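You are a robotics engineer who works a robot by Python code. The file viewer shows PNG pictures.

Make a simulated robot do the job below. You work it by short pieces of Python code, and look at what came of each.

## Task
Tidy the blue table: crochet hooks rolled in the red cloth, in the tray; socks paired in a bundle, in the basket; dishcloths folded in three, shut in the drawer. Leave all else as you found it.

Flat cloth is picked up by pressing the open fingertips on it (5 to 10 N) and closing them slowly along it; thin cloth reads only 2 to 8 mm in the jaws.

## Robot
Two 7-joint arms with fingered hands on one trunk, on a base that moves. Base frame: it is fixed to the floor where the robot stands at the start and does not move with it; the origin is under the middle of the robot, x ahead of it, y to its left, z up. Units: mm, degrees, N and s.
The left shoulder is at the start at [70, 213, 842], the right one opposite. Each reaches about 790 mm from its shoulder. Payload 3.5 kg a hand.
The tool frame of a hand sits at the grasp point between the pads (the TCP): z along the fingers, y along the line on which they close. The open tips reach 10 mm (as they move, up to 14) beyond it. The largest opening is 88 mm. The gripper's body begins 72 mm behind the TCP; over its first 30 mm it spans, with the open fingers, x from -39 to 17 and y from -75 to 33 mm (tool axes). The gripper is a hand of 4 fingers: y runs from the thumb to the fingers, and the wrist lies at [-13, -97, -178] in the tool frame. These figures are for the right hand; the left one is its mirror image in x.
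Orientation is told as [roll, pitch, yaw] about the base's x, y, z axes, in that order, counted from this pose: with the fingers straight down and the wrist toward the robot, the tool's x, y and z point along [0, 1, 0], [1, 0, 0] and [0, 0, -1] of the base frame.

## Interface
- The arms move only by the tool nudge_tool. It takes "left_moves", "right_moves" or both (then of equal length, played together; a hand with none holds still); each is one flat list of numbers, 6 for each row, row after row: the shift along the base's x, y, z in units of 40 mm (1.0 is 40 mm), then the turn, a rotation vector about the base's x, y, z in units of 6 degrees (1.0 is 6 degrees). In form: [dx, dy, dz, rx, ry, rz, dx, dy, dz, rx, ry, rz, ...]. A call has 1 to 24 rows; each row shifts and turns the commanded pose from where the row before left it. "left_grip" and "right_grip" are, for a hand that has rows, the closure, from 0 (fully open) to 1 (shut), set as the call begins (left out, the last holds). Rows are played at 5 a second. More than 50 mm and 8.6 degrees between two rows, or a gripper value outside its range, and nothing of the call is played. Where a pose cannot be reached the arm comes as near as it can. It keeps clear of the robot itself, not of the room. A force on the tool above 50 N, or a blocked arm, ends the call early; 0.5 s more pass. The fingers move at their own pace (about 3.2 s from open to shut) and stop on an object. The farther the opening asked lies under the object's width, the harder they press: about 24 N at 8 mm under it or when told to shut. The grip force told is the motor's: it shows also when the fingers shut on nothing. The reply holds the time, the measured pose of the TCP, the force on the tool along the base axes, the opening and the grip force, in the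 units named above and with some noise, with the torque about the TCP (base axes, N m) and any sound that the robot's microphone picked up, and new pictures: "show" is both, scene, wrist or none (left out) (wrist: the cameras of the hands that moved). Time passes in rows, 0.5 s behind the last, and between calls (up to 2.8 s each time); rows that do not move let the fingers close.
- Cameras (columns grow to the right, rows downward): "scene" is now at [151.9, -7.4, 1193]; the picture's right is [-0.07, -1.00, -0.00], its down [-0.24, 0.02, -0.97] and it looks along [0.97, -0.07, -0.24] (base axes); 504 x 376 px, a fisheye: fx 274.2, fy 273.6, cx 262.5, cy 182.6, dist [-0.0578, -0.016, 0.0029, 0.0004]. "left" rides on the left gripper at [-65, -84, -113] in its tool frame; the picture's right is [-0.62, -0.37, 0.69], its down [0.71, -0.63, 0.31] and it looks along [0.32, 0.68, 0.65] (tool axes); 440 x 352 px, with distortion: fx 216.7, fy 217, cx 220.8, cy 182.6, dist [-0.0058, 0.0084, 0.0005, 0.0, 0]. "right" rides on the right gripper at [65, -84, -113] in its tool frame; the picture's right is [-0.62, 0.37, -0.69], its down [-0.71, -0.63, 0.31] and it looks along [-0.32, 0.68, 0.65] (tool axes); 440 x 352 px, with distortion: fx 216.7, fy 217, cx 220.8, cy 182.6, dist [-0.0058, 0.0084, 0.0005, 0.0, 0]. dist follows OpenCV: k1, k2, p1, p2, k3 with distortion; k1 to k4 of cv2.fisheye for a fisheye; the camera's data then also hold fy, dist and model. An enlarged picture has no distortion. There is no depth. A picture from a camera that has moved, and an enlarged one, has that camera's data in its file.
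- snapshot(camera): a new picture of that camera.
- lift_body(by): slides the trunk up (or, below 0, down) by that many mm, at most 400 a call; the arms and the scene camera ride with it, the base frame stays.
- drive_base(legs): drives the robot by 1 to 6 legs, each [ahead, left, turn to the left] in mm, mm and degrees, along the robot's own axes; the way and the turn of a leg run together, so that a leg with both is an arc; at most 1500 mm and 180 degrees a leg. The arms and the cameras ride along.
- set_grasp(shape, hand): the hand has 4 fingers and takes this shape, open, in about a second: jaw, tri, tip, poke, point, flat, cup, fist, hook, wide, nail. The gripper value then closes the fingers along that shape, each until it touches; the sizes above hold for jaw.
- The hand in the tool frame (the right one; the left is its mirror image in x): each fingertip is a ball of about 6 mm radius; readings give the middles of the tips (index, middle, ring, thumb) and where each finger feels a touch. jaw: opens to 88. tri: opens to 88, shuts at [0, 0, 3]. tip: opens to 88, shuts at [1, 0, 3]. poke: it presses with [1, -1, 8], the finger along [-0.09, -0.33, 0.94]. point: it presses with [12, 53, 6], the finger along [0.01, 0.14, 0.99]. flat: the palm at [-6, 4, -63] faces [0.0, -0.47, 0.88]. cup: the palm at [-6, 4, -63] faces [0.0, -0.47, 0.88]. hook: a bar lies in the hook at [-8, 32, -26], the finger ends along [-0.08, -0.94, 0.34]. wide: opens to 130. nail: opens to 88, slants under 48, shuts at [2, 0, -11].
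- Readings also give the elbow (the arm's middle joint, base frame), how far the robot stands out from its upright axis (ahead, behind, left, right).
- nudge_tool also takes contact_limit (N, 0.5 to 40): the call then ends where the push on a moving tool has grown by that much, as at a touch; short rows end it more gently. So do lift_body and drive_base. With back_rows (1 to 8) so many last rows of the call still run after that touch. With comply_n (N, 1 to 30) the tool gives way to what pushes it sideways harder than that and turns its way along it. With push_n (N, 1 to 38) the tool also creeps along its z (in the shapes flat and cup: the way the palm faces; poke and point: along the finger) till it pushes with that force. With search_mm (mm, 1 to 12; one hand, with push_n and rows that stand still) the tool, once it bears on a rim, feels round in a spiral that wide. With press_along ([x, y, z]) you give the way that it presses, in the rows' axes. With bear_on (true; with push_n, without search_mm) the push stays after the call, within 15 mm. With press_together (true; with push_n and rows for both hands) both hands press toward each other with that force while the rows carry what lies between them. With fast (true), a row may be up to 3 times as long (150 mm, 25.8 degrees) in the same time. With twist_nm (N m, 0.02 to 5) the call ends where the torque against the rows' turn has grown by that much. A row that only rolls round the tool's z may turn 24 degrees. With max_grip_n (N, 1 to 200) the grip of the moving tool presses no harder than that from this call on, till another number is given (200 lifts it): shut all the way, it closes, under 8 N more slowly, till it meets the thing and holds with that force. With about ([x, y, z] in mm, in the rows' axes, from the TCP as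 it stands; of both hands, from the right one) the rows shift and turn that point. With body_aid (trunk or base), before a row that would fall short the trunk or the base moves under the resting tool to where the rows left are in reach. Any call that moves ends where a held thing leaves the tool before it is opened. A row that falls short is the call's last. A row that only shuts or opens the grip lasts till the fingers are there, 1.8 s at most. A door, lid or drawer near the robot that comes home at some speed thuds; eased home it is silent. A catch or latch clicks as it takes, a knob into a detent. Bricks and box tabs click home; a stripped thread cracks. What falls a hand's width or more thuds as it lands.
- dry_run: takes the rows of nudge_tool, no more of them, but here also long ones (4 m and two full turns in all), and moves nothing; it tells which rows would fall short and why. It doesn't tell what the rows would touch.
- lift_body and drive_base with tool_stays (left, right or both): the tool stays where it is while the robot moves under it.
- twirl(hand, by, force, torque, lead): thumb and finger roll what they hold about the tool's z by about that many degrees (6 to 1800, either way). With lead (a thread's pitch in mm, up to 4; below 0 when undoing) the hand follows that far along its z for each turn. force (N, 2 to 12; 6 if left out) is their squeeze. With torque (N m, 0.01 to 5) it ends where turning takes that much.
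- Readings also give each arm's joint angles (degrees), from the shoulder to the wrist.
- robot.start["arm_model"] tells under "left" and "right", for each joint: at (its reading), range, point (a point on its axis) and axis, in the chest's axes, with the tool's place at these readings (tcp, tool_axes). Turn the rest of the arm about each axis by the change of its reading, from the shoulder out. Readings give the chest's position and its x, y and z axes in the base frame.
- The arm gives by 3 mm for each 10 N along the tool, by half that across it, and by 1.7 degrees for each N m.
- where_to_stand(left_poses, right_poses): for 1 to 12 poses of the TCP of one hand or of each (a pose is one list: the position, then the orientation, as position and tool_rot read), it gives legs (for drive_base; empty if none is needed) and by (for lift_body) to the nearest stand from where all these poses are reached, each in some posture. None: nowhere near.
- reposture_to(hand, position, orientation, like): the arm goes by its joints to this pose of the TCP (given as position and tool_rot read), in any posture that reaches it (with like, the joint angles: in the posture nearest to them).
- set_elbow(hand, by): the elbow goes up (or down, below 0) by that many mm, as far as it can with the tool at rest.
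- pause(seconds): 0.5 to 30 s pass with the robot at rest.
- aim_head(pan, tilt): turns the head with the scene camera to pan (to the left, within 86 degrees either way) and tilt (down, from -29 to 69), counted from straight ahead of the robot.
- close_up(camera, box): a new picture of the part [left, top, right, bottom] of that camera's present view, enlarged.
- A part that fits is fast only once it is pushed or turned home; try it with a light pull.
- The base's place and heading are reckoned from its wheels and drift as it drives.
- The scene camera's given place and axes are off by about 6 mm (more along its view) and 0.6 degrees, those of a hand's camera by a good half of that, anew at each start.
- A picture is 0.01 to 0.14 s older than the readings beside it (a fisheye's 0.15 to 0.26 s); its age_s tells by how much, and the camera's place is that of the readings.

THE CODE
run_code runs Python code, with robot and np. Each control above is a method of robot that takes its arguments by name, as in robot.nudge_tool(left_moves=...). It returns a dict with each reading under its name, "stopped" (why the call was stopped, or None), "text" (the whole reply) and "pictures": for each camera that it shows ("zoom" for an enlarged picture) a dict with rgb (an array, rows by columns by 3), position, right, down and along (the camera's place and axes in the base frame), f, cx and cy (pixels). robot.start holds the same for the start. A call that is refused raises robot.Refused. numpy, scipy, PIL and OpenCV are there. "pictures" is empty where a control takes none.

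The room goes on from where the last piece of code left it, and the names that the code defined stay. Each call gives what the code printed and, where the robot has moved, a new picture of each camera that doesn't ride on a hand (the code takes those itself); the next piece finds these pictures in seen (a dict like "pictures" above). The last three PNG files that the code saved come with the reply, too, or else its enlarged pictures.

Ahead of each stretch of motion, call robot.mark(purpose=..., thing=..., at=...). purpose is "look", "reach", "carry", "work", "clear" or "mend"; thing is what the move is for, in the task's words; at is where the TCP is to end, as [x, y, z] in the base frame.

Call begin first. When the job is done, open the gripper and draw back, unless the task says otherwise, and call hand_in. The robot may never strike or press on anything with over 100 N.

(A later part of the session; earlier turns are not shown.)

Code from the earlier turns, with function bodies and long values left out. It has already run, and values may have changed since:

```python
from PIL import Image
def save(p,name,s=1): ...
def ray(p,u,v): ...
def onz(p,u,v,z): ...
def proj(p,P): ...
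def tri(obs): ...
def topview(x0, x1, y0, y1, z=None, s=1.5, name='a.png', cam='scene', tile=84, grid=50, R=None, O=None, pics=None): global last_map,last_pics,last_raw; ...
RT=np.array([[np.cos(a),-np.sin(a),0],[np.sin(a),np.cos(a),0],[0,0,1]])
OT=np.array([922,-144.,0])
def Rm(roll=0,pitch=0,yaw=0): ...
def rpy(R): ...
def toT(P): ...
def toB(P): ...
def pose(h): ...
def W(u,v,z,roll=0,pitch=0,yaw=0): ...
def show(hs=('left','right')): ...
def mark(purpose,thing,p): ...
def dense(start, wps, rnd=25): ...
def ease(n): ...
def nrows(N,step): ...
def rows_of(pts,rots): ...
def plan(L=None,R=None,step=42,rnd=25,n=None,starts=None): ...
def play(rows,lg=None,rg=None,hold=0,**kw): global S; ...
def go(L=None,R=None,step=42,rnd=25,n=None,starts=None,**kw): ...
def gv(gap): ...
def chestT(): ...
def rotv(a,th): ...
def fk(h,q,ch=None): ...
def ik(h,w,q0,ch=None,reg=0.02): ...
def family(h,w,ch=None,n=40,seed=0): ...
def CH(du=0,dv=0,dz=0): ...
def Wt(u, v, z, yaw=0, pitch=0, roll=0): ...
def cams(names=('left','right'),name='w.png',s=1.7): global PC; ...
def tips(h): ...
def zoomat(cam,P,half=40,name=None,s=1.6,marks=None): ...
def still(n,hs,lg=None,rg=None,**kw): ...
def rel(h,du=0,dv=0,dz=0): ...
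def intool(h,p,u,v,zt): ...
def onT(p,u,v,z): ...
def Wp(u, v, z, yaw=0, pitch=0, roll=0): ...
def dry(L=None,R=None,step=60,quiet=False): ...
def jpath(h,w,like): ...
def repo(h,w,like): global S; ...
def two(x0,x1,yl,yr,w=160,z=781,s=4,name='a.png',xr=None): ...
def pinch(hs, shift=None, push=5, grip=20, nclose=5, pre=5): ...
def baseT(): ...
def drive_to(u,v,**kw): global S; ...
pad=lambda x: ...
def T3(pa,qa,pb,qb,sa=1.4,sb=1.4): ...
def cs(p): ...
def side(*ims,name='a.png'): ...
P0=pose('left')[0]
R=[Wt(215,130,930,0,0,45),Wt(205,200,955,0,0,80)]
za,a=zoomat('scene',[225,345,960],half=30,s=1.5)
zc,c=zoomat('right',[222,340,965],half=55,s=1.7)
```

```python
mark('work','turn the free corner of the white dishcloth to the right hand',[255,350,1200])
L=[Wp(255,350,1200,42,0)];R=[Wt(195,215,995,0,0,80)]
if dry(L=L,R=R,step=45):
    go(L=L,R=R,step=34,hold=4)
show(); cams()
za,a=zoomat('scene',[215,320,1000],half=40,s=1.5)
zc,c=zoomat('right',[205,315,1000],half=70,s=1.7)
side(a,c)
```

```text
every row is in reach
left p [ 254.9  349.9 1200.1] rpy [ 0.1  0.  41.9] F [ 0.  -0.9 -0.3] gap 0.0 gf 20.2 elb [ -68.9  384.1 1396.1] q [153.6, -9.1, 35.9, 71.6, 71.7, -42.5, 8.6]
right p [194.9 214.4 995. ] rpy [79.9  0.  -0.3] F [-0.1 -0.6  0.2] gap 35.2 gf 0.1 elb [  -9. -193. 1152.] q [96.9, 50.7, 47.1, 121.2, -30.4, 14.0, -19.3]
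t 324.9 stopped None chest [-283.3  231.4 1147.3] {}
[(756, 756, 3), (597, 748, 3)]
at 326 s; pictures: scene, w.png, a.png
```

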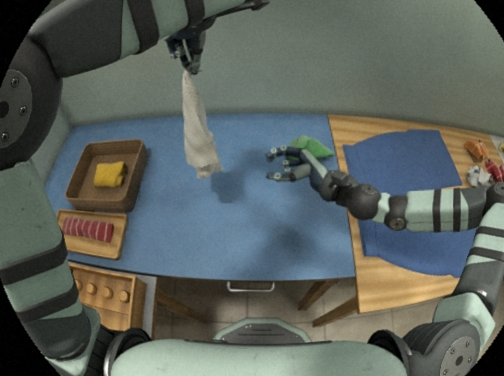

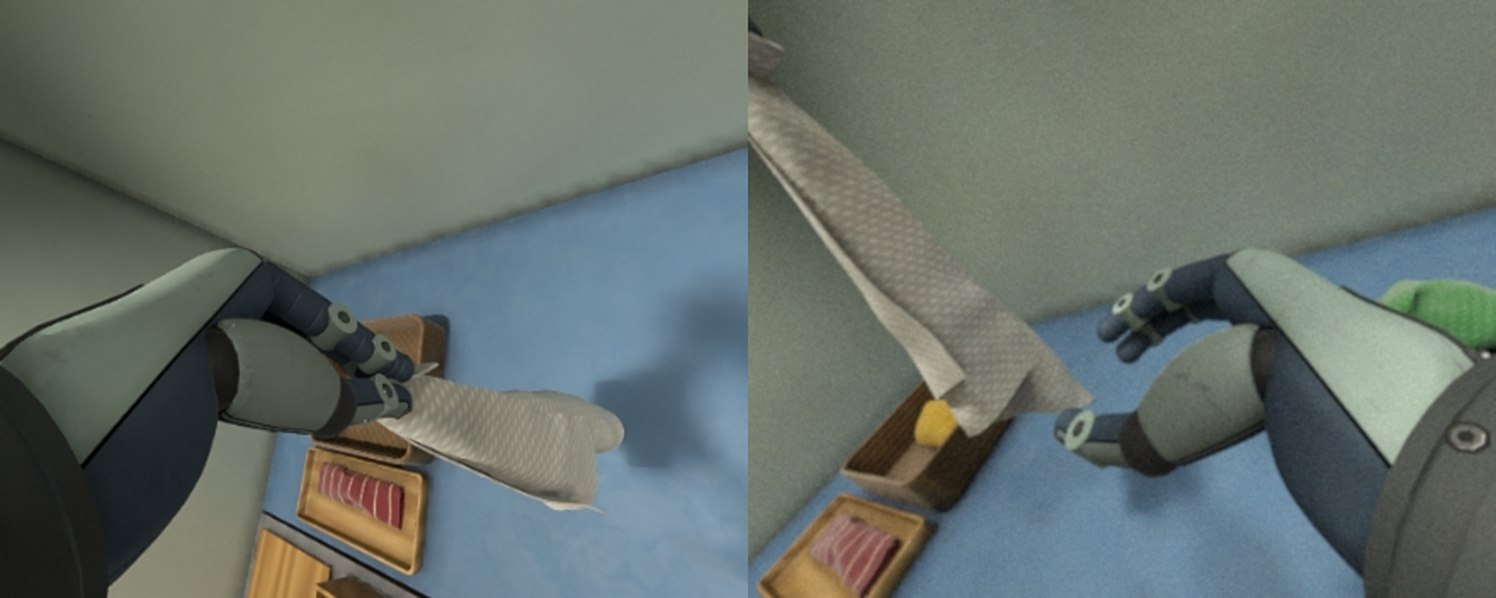

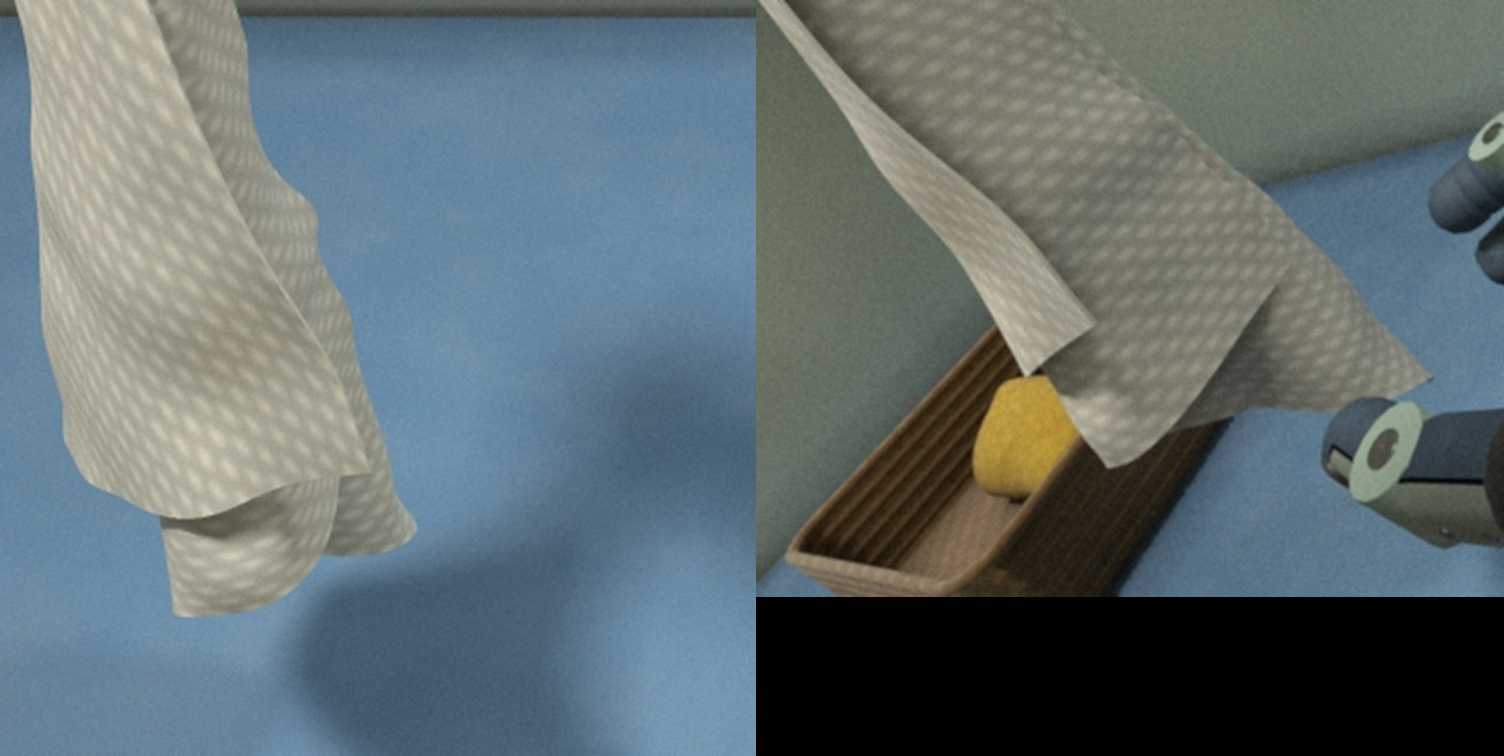

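```python
P0=pose('left')[0]
def curve_match(pa,qa,pb,poly,sa,sb):
    # best point on the polyline in picture b for a point in picture a
    best=None
    for (x0,y0),(x1,y1) in zip(poly[:-1],poly[1:]):
        for t in np.linspace(0,1,21):
            q=(x0+t*(x1-x0),y0+t*(y1-y0)); P,e=T3(pa,qa,pb,q,sa,sb); er=np.abs(e).sum()
            if best is None or er<best[0]: best=(er,P,q)
    return best[1],round(best[0],1),np.round(best[2])
print('tip',T3(cs(za),(369,473),zc,(1096-756,326),1.5,1.7))
print('bottom',curve_match(cs(za),(280,490),zc,[(340,326),(274,376)],1.5,1.7),curve_match(cs(za),(195,518),zc,[(340,326),(274,376),(260,360)],1.5,1.7))
for q in [(330,360),(265,255),(215,170)]: print('edge',curve_match(cs(za),q,zc,[(340,326),(270,238),(200,175),(130,110),(60,45),(15,0)],1.5,1.7))
print('body front',T3(cs(za),(175,614),zc,(1108-756,467),1.5,1.7),'front corner',proj(cs(za),toB([260,334,960]))*1.5)
```

```text
tip (array([ 198.,  322., 1000.]), [array([ 0.1, -0.7]), array([-0.1,  0.7])])
bottom (array([197., 343., 994.]), np.float64(0.0), array([307., 351.])) (array([193., 364., 989.]), np.float64(3.6), array([274., 376.]))
edge (array([ 202.,  327., 1033.]), np.float64(0.8), array([242., 213.]))
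edge (array([ 205.,  336., 1062.]), np.float64(0.3), array([134., 113.]))
edge (array([ 207.,  343., 1084.]), np.float64(0.6), array([49., 34.]))
body front (array([194., 376., 948.]), [array([ 0. , -0.6]), array([-0. ,  0.5])]) front corner [[368.7 379. ]]
at 326 s; pictures: none, as the robot has not moved
```

```python
mark('reach','second corner of the white dishcloth',[196,330,1011])
go(R=[Wt(196,285,1011,0,0,82),Wt(196,308,1011,0,0,82)],step=24,rnd=5,rg=gv(20),hold=2)
show(['right']); print(tips('right'))
za,a=zoomat('scene',[200,320,1005],half=26,s=1.4)
zc,c=zoomat('right',[200,325,1005],half=45,s=1.5)
side(a,c)
zb,b=zoomat('left',[200,325,1005],half=45,s=1.6,name='b.png')
```

```text
right p [ 196.   308.3 1011.4] rpy [82.  -0.3  0.2] F [-0.  -0.3  0.5] gap 18.8 gf 0.0 elb [  43.6 -125.1 1144. ] q [92.9, 34.6, 55.2, 117.3, -30.4, 26.8, -16.0]
t 327.6 stopped None chest [-283.3  231.7 1147.3] {}
[[ 211.5  313.4 1017.2]
 [ 210.8  309.6 1003.9]
 [ 190.4  260.6  996.2]
 [ 178.7  310.7 1010.9]]
[(706, 706, 3), (526, 660, 3)]
at 329 s; pictures: scene, a.png, b.png
```

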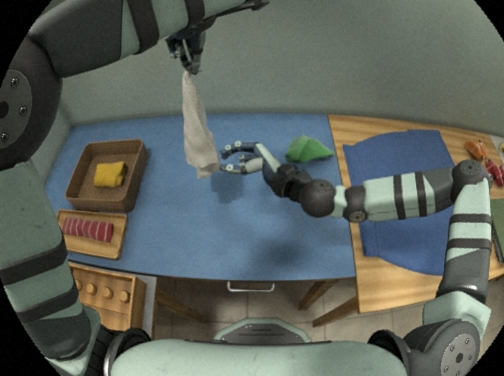

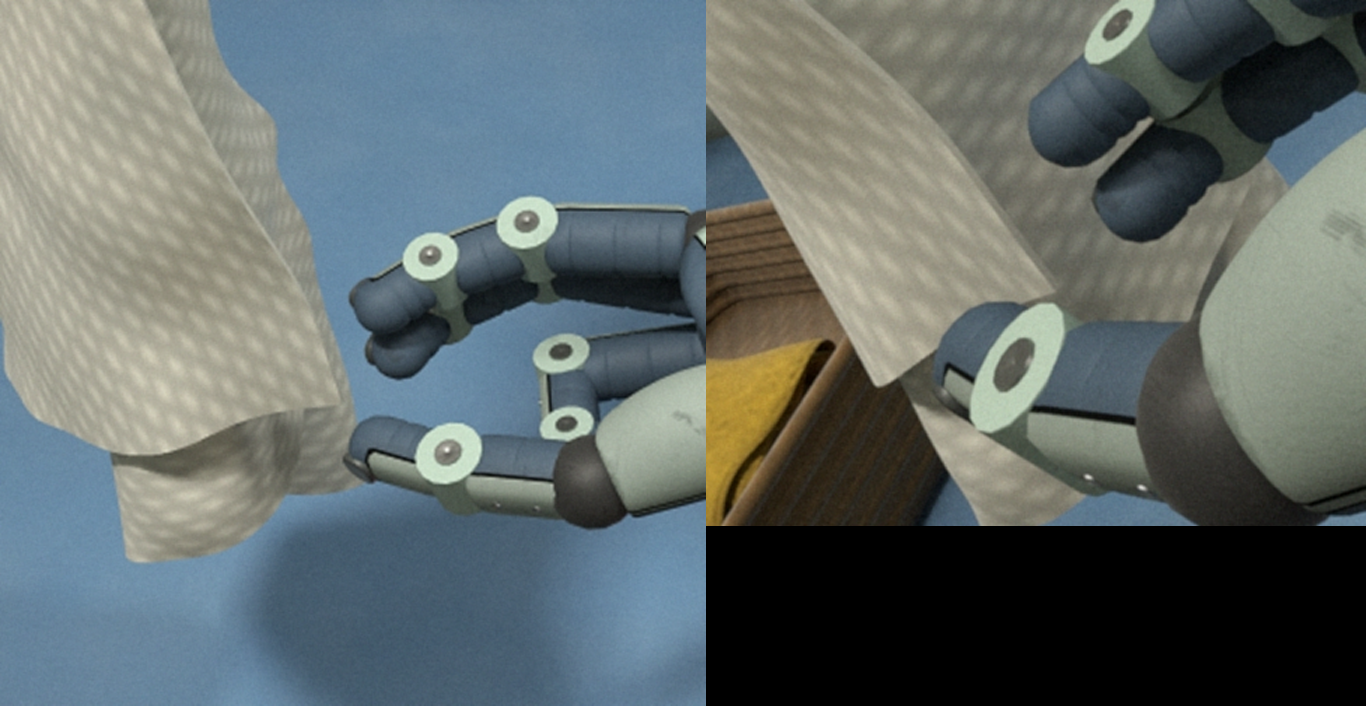

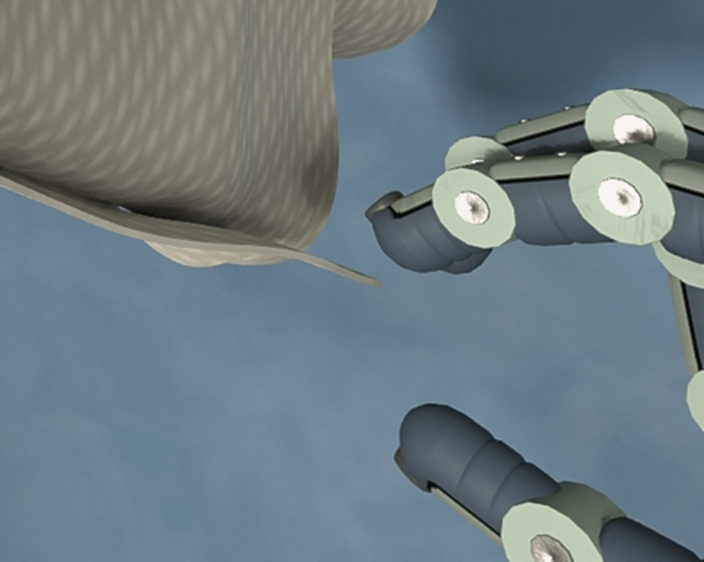

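```python
go(R=[Wt(200,318,1011,0,0,82),Wt(199,332,1011,0,0,82)],step=6,rnd=3,hold=1)
zb,b=zoomat('left',[200,330,1005],half=45,s=1.2)
zc,c=zoomat('right',[200,330,1005],half=45,s=1.2)
still(5,['right'],rg=1,max_grip_n=20)
show(['right'])
zb,b2=zoomat('left',[200,330,1005],half=45,s=1.2)
zc,c2=zoomat('right',[200,330,1005],half=45,s=1.2)
Image.fromarray(np.vstack([np.hstack([b,c]),np.hstack([b2,c2])])).save('a.png')
za,a=zoomat('scene',[200,330,1005],half=26,s=1.4,name='b.png')
```

```text
right p [ 199.5  331.9 1010.4] rpy [82.   0.3  0.1] F [ 0.4 -0.5  0.7] gap 0.0 gf 20.6 elb [  53.6 -105.  1143.1] q [92.4, 30.2, 56.5, 114.6, -29.3, 29.1, -13.8]
t 336.2 stopped None chest [-283.   232.  1147.3] {}
at 337 s; pictures: scene, a.png, b.png
```

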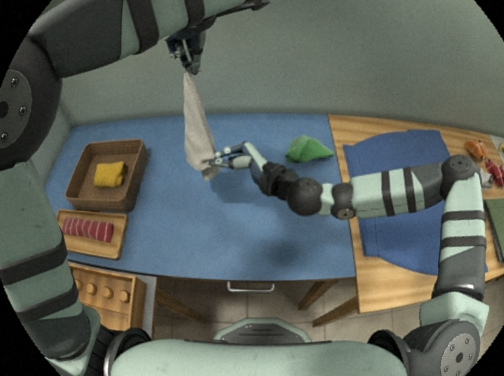

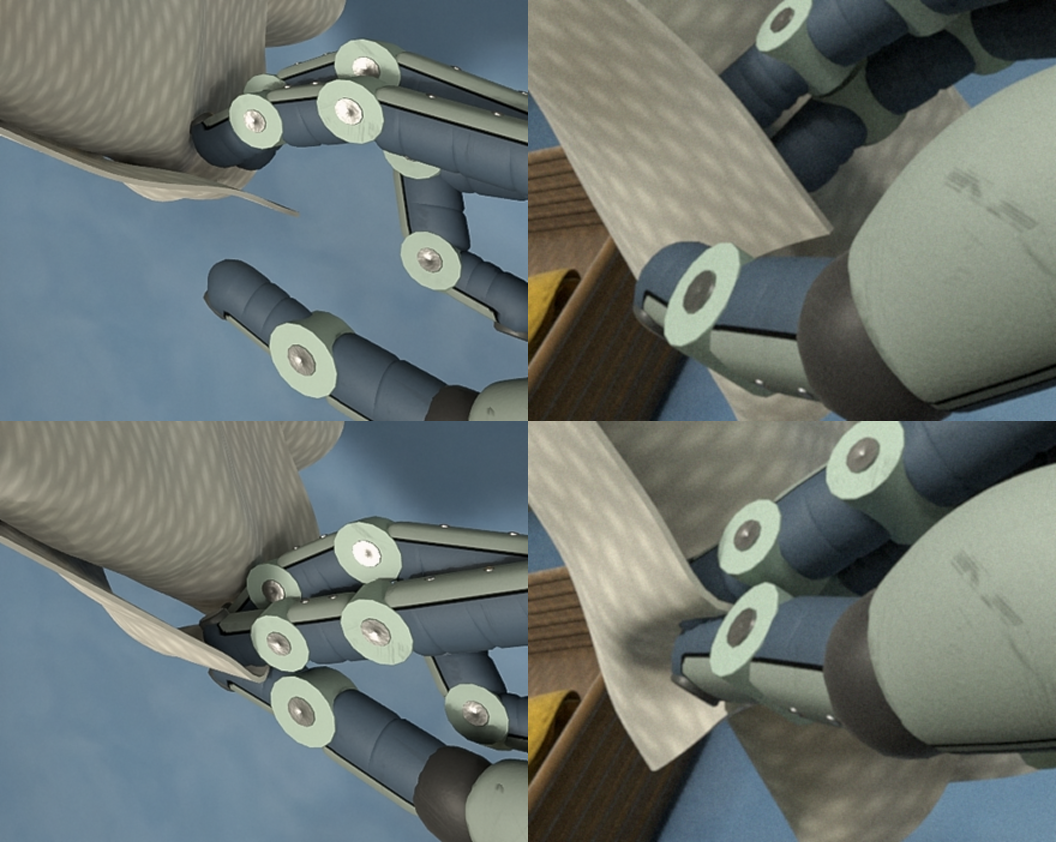

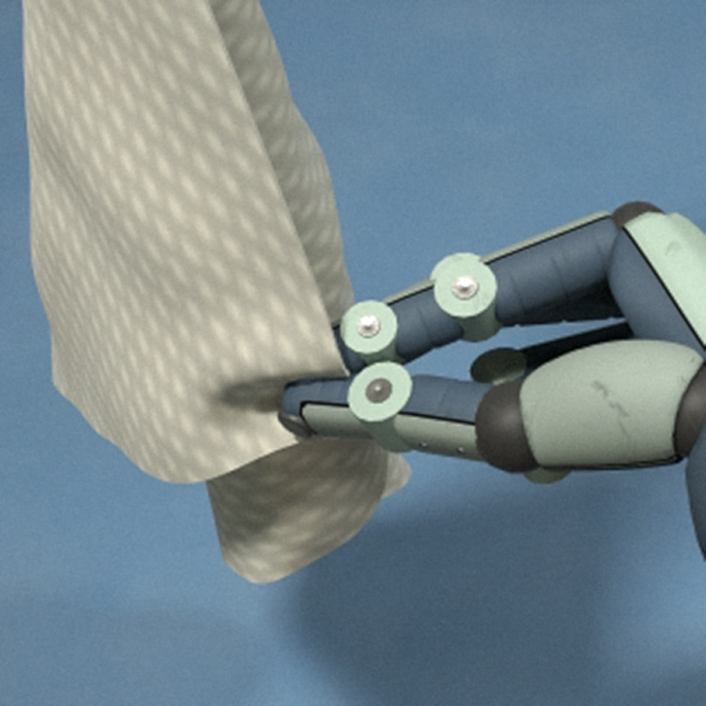

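```python
mark('work','spread the white dishcloth',[290,150,1080])
L=[Wt(275,352,1140,52),Wt(290,345,1080,62)];R=[Wt(240,215,1030,0,0,50),Wt(290,150,1080,0,0,12)]
if dry(L=L,R=R,step=45):
    go(L=L,R=R,step=30,hold=3)
show(); cams()
za,a=zoomat('scene',[290,250,980],half=75,s=1.9,name='b.png')
```

```text
every row is in reach
left p [ 289.9  344.7 1080.2] rpy [ 0.2 -0.1 62. ] F [ 0.1 -1.  -0.3] gap 0.0 gf 19.4 elb [   3.4  344.5 1316. ] q [132.4, -17.5, 32.5, 58.3, 80.4, -39.1, 23.8]
right p [ 289.7  149.9 1080.6] rpy [12.   0.  -0.1] F [-0.1 -0.1 -0.3] gap 0.0 gf 20.4 elb [ -19.   -59.4 1355. ] q [140.9, 20.0, 46.3, 96.9, 40.9, -10.1, -6.0]
t 340.9 stopped None chest [-282.7  231.8 1146.8] {}
at 342 s; pictures: scene, w.png, b.png
```

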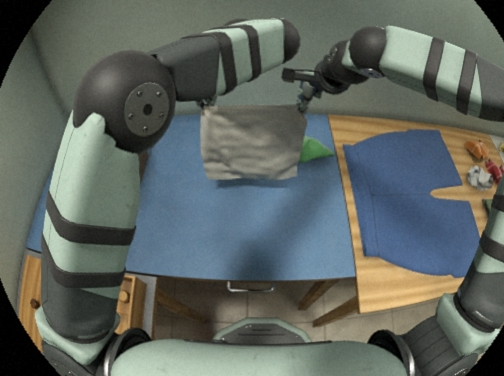

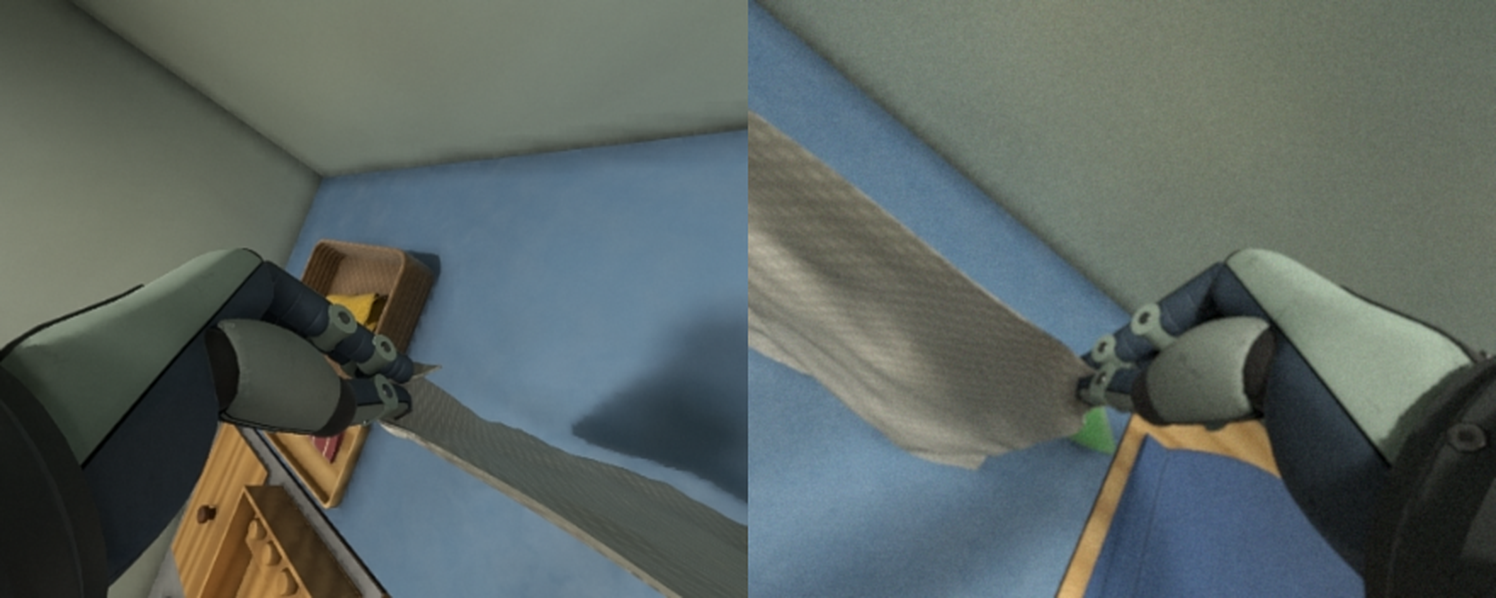

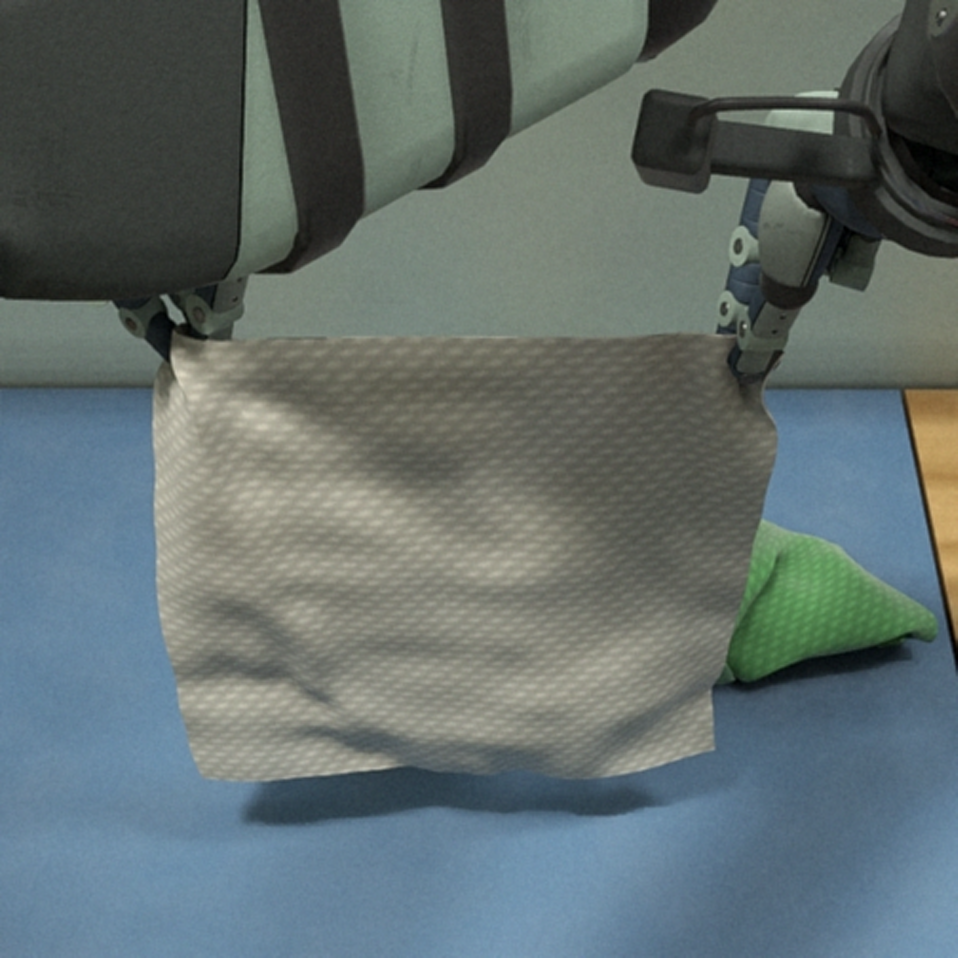

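```python
zc,c=zoomat('right',[290,230,850],half=80,s=1.7)
zb,b=zoomat('left',[290,250,900],half=120,s=1.7)
side(b,c)
def onU(p,x,y,u):
    o,d=ray(p,x,y); o=toT(o); d=RT.T@d; return o+d*(u-o[0])/d[0]
for q in [(202,778),(716,749),(172,338),(780,362),(157,560)]: print(q,onU(cs(za),q[0]/1.9,q[1]/1.9,288))
print(T3(cs(za),(716,749),PC['right'],(978-748,468),1.9,1.7))
```

```text
[(597, 748, 3), (597, 748, 3)]
(202, 778) [288. 389. 809.]
(716, 749) [288.  139.2 836.1]
(172, 338) [ 288.   354.7 1076.5]
(780, 362) [ 288.   140.9 1067.4]
(157, 560) [288.  381.5 964. ]
(array([296., 138., 825.]), [array([-0., -0.]), array([0., 0.])])
at 345 s; pictures: a.png
```

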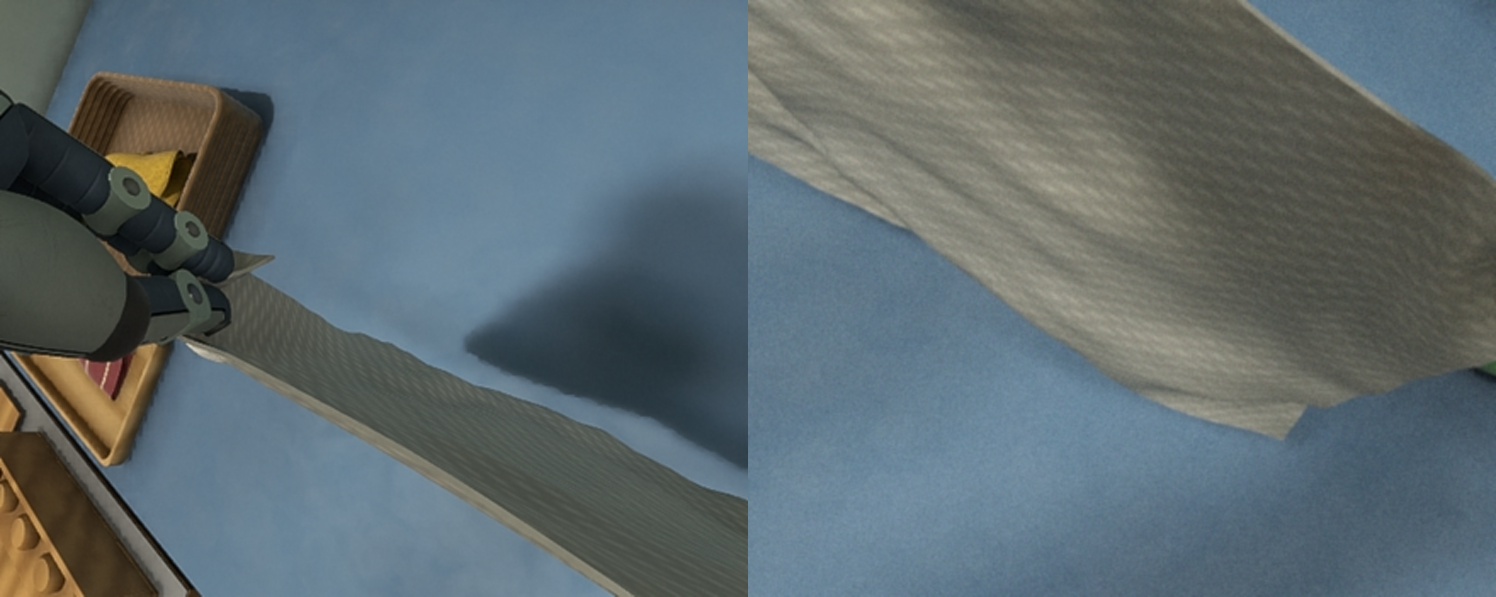

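```python
mark('work','lay the white dishcloth flat',[305,132,870])
L=[Wt(125,325,1075,52),Wt(118,325,1040,52),Wt(200,325,975,55),Wt(305,325,868,60)]
R=[Wt(120,132,1075,0,0,10),Wt(113,132,1040,0,0,10),Wt(197,132,975,0,0,10),Wt(305,132,868,0,0,8)]
ok=dry(L=L+[Wp(260,325,850,55,-20),Wp(205,325,800,50,-35)],R=R+[Wp(260,132,850,0,-20,8),Wp(205,132,803,0,-40,8)],step=50)
```

```text
left hand would fall short: row 16 (row 16: joint 2, 5 at its end (1 is at the shoulder); short by 18.0 mm and 4.0 degrees; another posture of the arm reaches the last pose; with body_aid the robot looks for a place from which the rows are in reach)
at 345 s; pictures: scene
```

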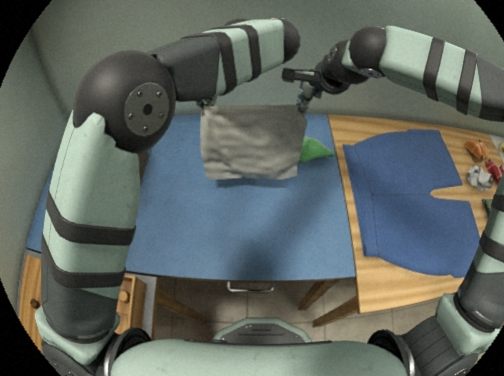

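```python
go(L=[Wt(140,325,1080,52),Wt(118,325,1058,52)],R=[Wt(135,132,1080,0,0,10),Wt(113,132,1058,0,0,10)],step=26,rnd=15,hold=2)
go(L=[Wt(130,325,1035,52),Wt(200,325,975,55),Wt(305,325,868,60)],R=[Wt(125,132,1035,0,0,10),Wt(197,132,975,0,0,10),Wt(305,132,868,0,0,8)],step=22,rnd=15,hold=1)
show(); cams()
def tv(u0,u1,v0,v1,z=783,s=2.6,name='a.png',tile=80):
    # head-camera map, corrected to the hands' frame
    return topview(u0,u1,v0,v1,z=z,s=s,R=RT,O=OT-RT@np.array([6,-3,0.]),tile=tile,name=name,grid=20)
_=tv(60,380,60,440)
```

```text
left p [304.9 324.7 867.7] rpy [-0.1  0.2 59.6] F [ 0.1 -0.9 -0.2] gap 0.0 gf 20.3 elb [  48.1  330.6 1207.1] q [108.3, -20.9, 26.1, 59.3, 63.9, -23.8, 45.2]
right p [304.5 131.7 868.9] rpy [ 8.1 -0.1  0. ] F [-0.  -0.3  0. ] gap 0.0 gf 19.7 elb [  55.8  -53.9 1241.9] q [113.9, 18.7, 40.8, 94.6, 31.0, 15.0, -12.8]
t 354.9 stopped None chest [-282.3  231.7 1146.3] {}
at 357 s; pictures: scene, w.png, a.png
```

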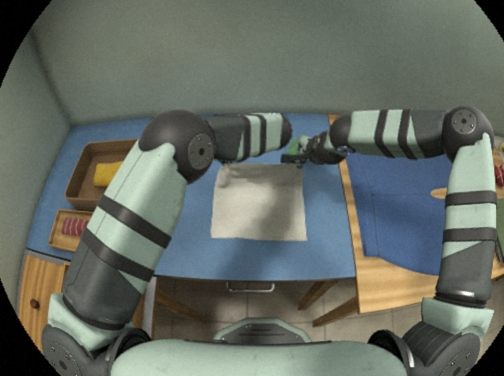

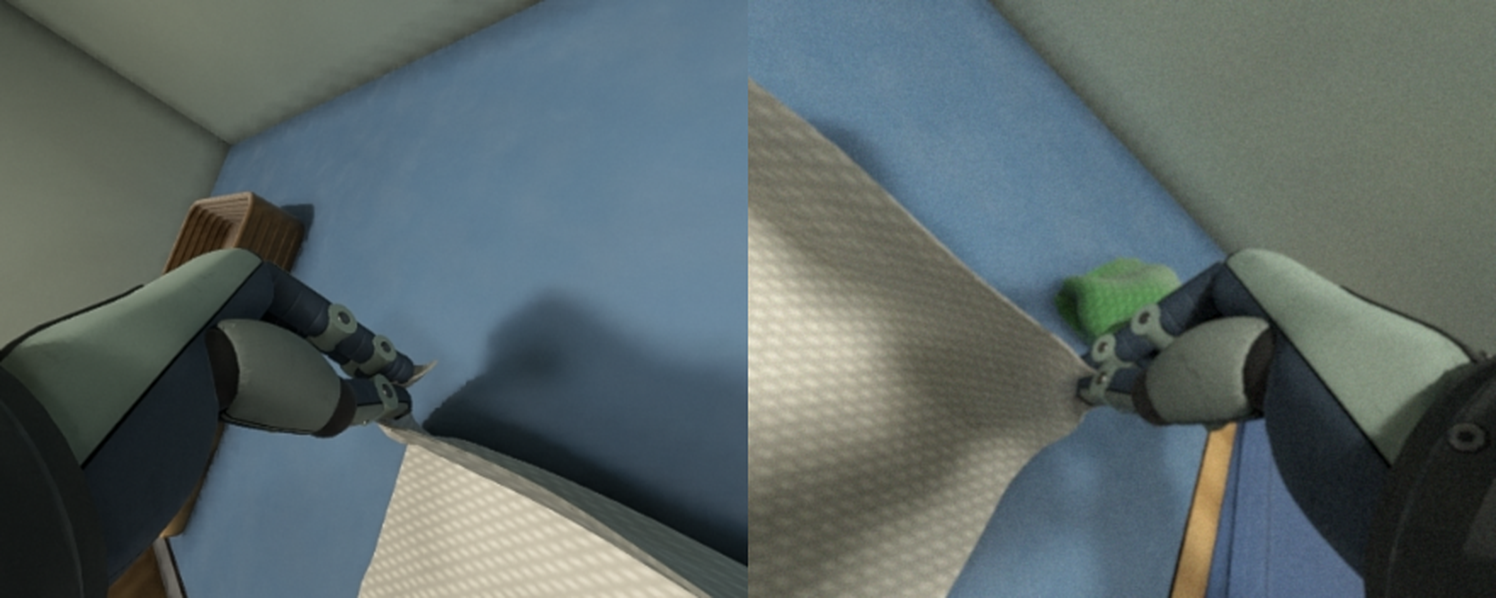

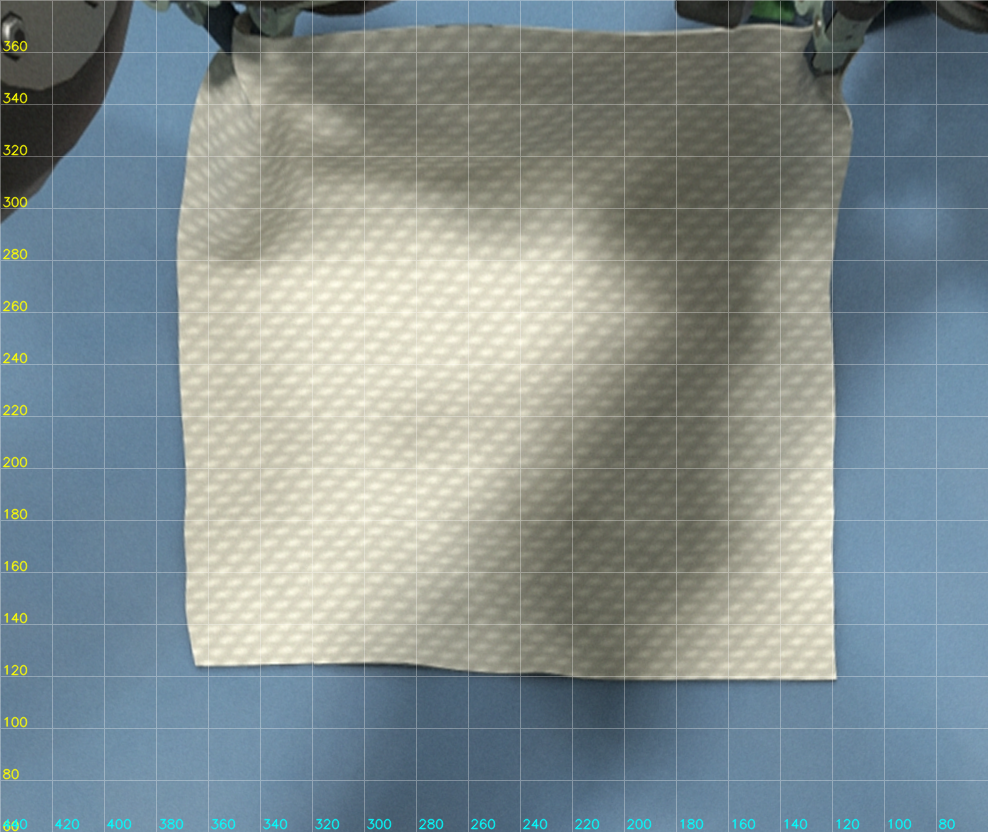

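```python
mark('work','fold the white dishcloth, first third',[212,132,801])
L=[Wt(280,326,858,60),Wt(240,327,835,58,-3),Wt(217,328,803,56,-6)]
R=[Wt(280,131,860,0,-12,8),Wt(240,131,838,0,-28,7),Wt(214,131,806,0,-42,6)]
if dry(L=L,R=R,step=25):
    go(L=L,R=R,step=20,rnd=12,hold=1)
show(); cams()
_=tv(60,380,60,440)
```

```text
every row is in reach
left p [216.4 328.9 802.6] rpy [-0.1 -5.9 56.1] F [ 0.  -1.7 -0.4] gap 0.0 gf 20.2 elb [  51.4  334.3 1194.1] q [104.8, -19.5, 34.5, 83.7, 71.0, -2.6, 64.4]
right p [214.1 132.2 806.1] rpy [  8.2 -41.4  -5.5] F [ 0.2 -0.  -0.2] gap 0.0 gf 19.7 elb [  78.9  -15.3 1127.8] q [91.0, 10.3, 30.8, 112.6, 24.8, 97.3, -1.6]
t 360.8 stopped None chest [-282.7  232.1 1147.2] {}
at 361 s; pictures: scene, w.png, a.png
```

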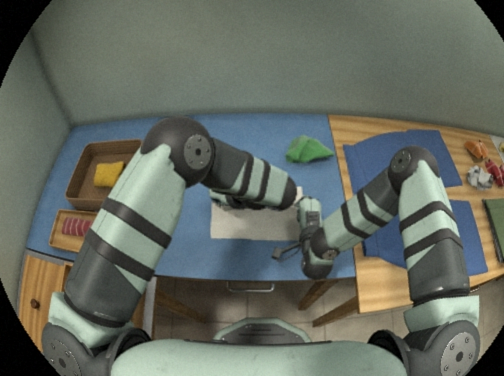

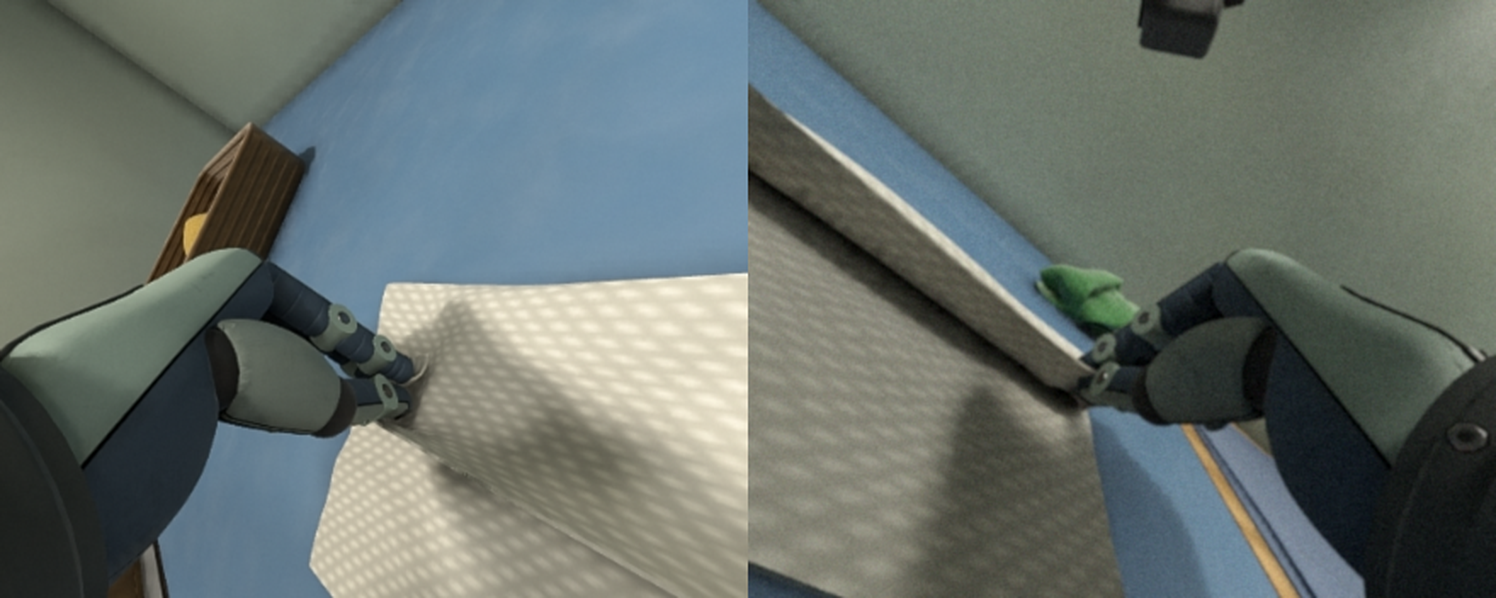

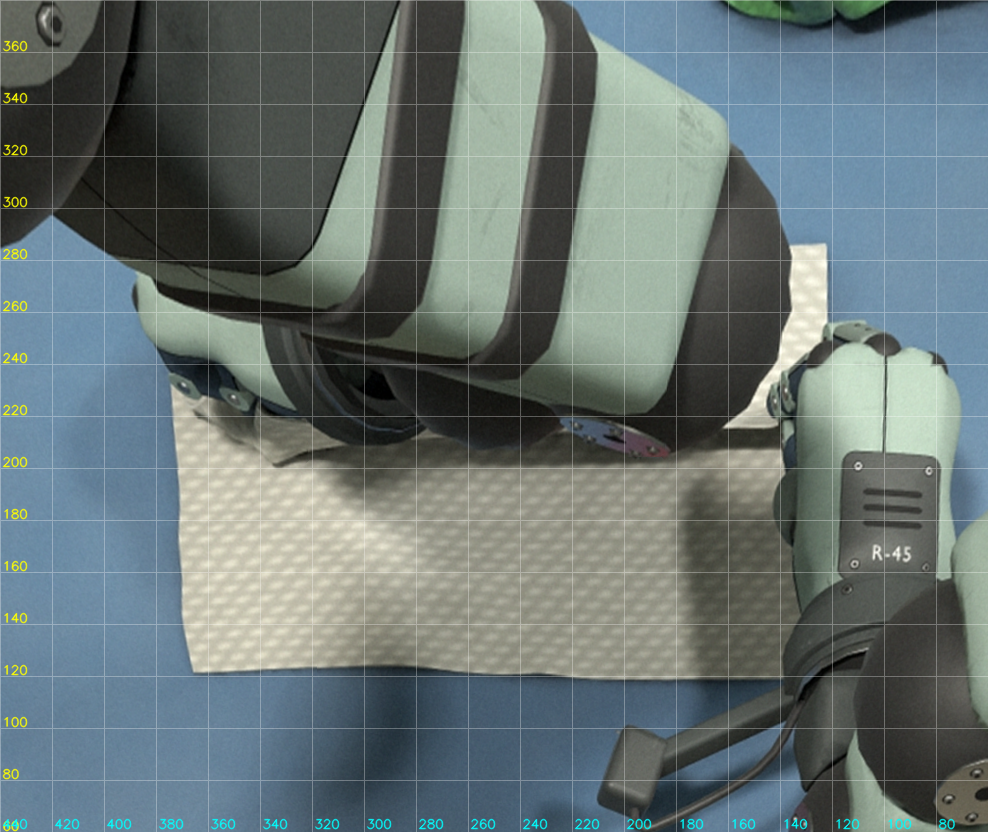

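```python
still(4,['left'],lg=gv(24))
mark('clear','white dishcloth',[170,390,870])
go(L=[Wt(213,345,801,56,-6),Wt(208,385,806,54,-4),Wt(195,395,850,40,0)],step=16,rnd=8)
go(R=[Wt(212,131,800,0,-42,6)],n=2,hold=2,rg=gv(20))
L=[Wt(150,385,880,-20),Wt(126,345,850,-85)]
R=[Wt(196,126,803,0,-42,6),Wt(180,115,840,5,-30,4),Wt(135,125,860,50,-8),Wt(124,142,850,85)]
if dry(L=L+[Wt(126,345,790,-85),Wt(200,335,870,-85,0,0),Wt(285,335,805,-80)],R=R+[Wt(124,142,790,85),Wt(200,155,870,85),Wt(285,155,805,80)],step=50): pass
if dry(L=L,R=R,step=40):
    go(L=L,R=R,step=40,rnd=15,lg=gv(30),rg=gv(30))
show(); cams()
_=tv(60,380,60,440)
```

```text
every row is in reach
every row is in reach
left p [126.7 345.7 850.1] rpy [  0.1   0.1 -85. ] F [-0.2 -0.9 -0.2] gap 30.0 gf 0.0 elb [  17.7  579.2 1267.1] q [122.7, 28.4, 21.0, 115.0, -3.9, -13.8, -95.9]
right p [123.6 142.6 848.3] rpy [-0.3  0.1 85.2] F [ 0.2 -0.3  0.2] gap 28.4 gf 0.0 elb [  43.2   67.8 1284.9] q [123.6, -10.4, -15.5, 113.5, -55.3, -3.1, -76.8]
t 373.0 stopped None chest [-283.1  233.4 1146.8] {}
at 373 s; pictures: scene, w.png, a.png
```

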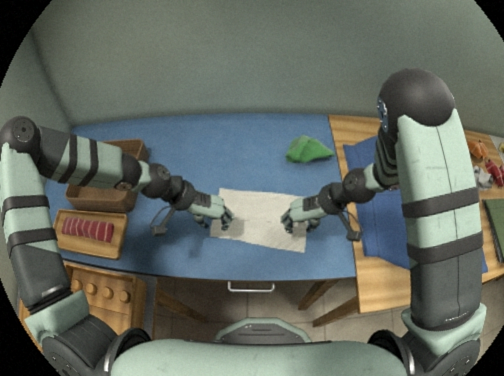

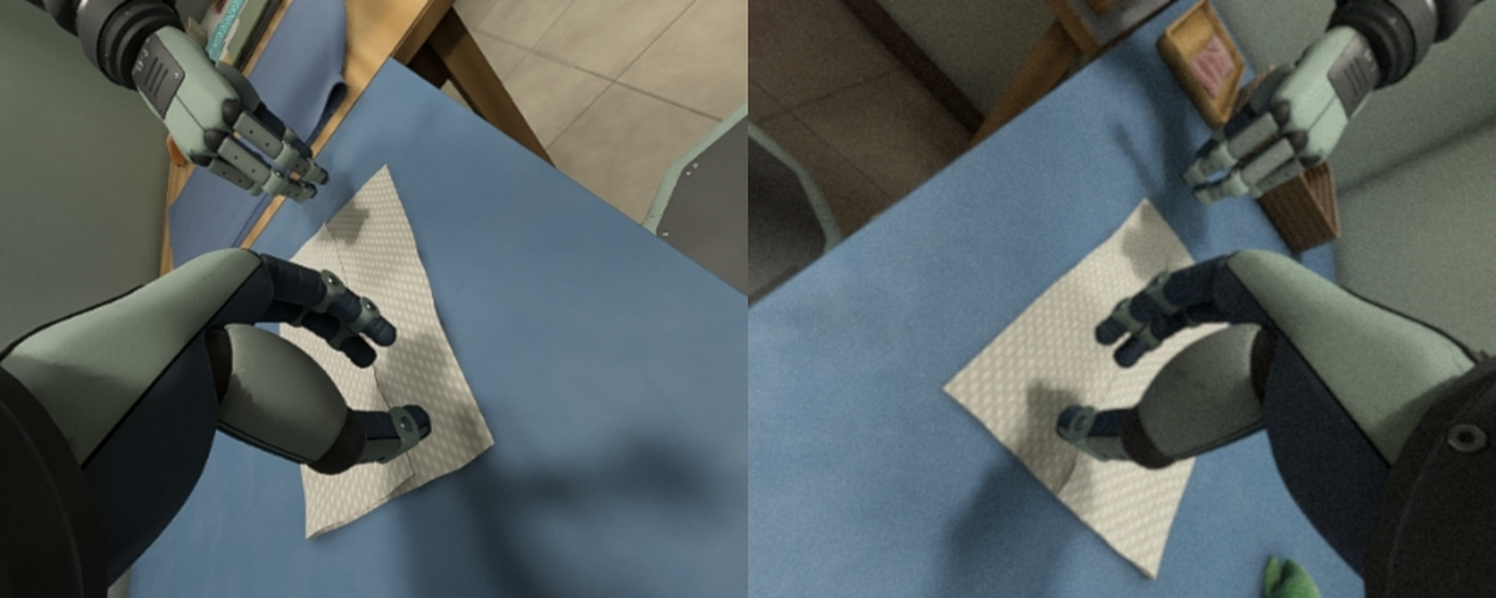

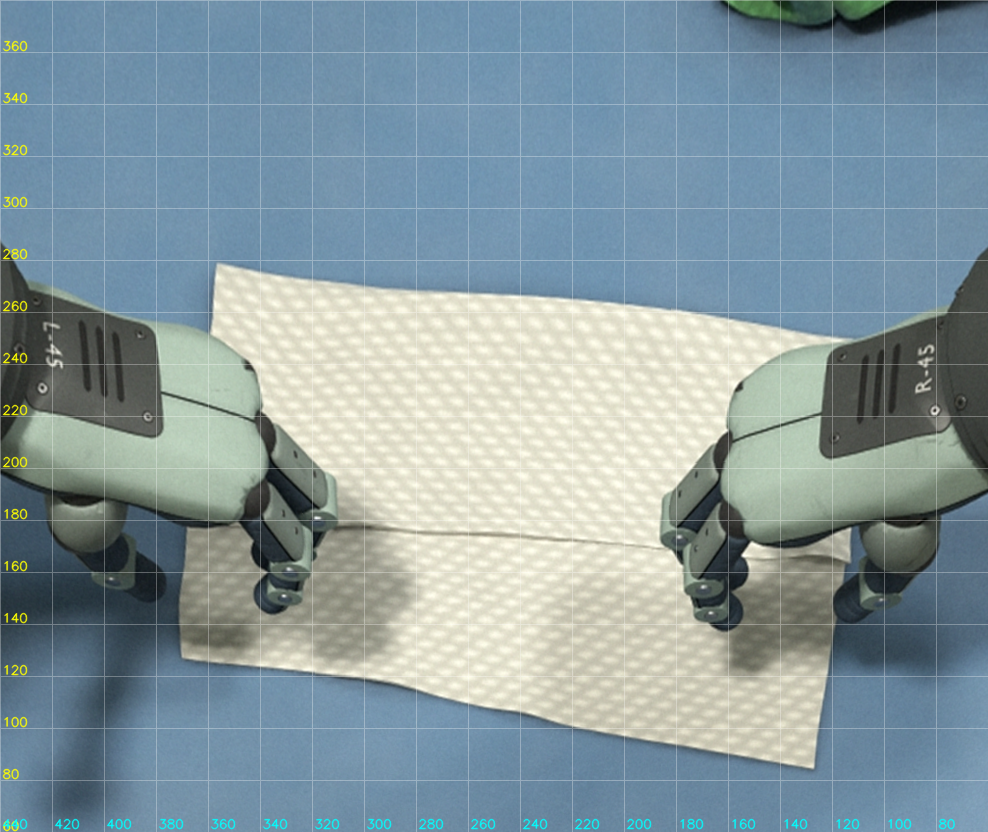

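```python
mark('mend','flap of the white dishcloth',[173,343,790])
L=[Wt(160,344,835,-30),Wt(173,343,800,-6)]
if dry(L=L,step=40):
    go(L=L,step=36,rnd=10,lg=gv(22))
    still(6,['left'],push_n=4)
    show(['left']); print(tips('left'))
    d=RT@np.array([17,-1.5,0])/40/6
    play({'left':[[float(d[0]),float(d[1]),0,0,0,0]]*6},lg=gv(56),hold=2,push_n=4)
show(['left']); print(tips('left')); cams()
_=tv(60,380,60,440)
```

```text
every row is in reach
left p [173.4 342.2 790.5] rpy [ 0.3 -0.1 -5.9] F [-0.3 -1.2  0.8] gap 21.2 gf 0.1 elb [  63.5  497.2 1223.2] q [109.8, 12.6, 33.8, 117.2, 33.5, 39.8, -4.2]
t 377.8 stopped None chest [-283.2  232.9 1146.5] {}
[[189.3 333.7 786.3]
 [191.  347.8 788.2]
 [169.9 363.4 836.8]
 [155.9 344.3 787.7]]
left p [190.3 340.6 789.8] rpy [ 0.3 -0.4 -5.9] F [-1.1 -1.   4.8] gap 53.6 gf 0.1 elb [  64.2  496.  1221. ] q [109.4, 12.4, 33.6, 113.5, 31.7, 37.4, -6.7]
t 379.9 stopped None chest [-284.   232.7 1146.6] {}
[[223.8 329.7 787.3]
 [222.4 345.1 786.6]
 [186.  362.3 837. ]
 [156.2 344.9 786.4]]
at 380 s; pictures: scene, w.png, a.png
```

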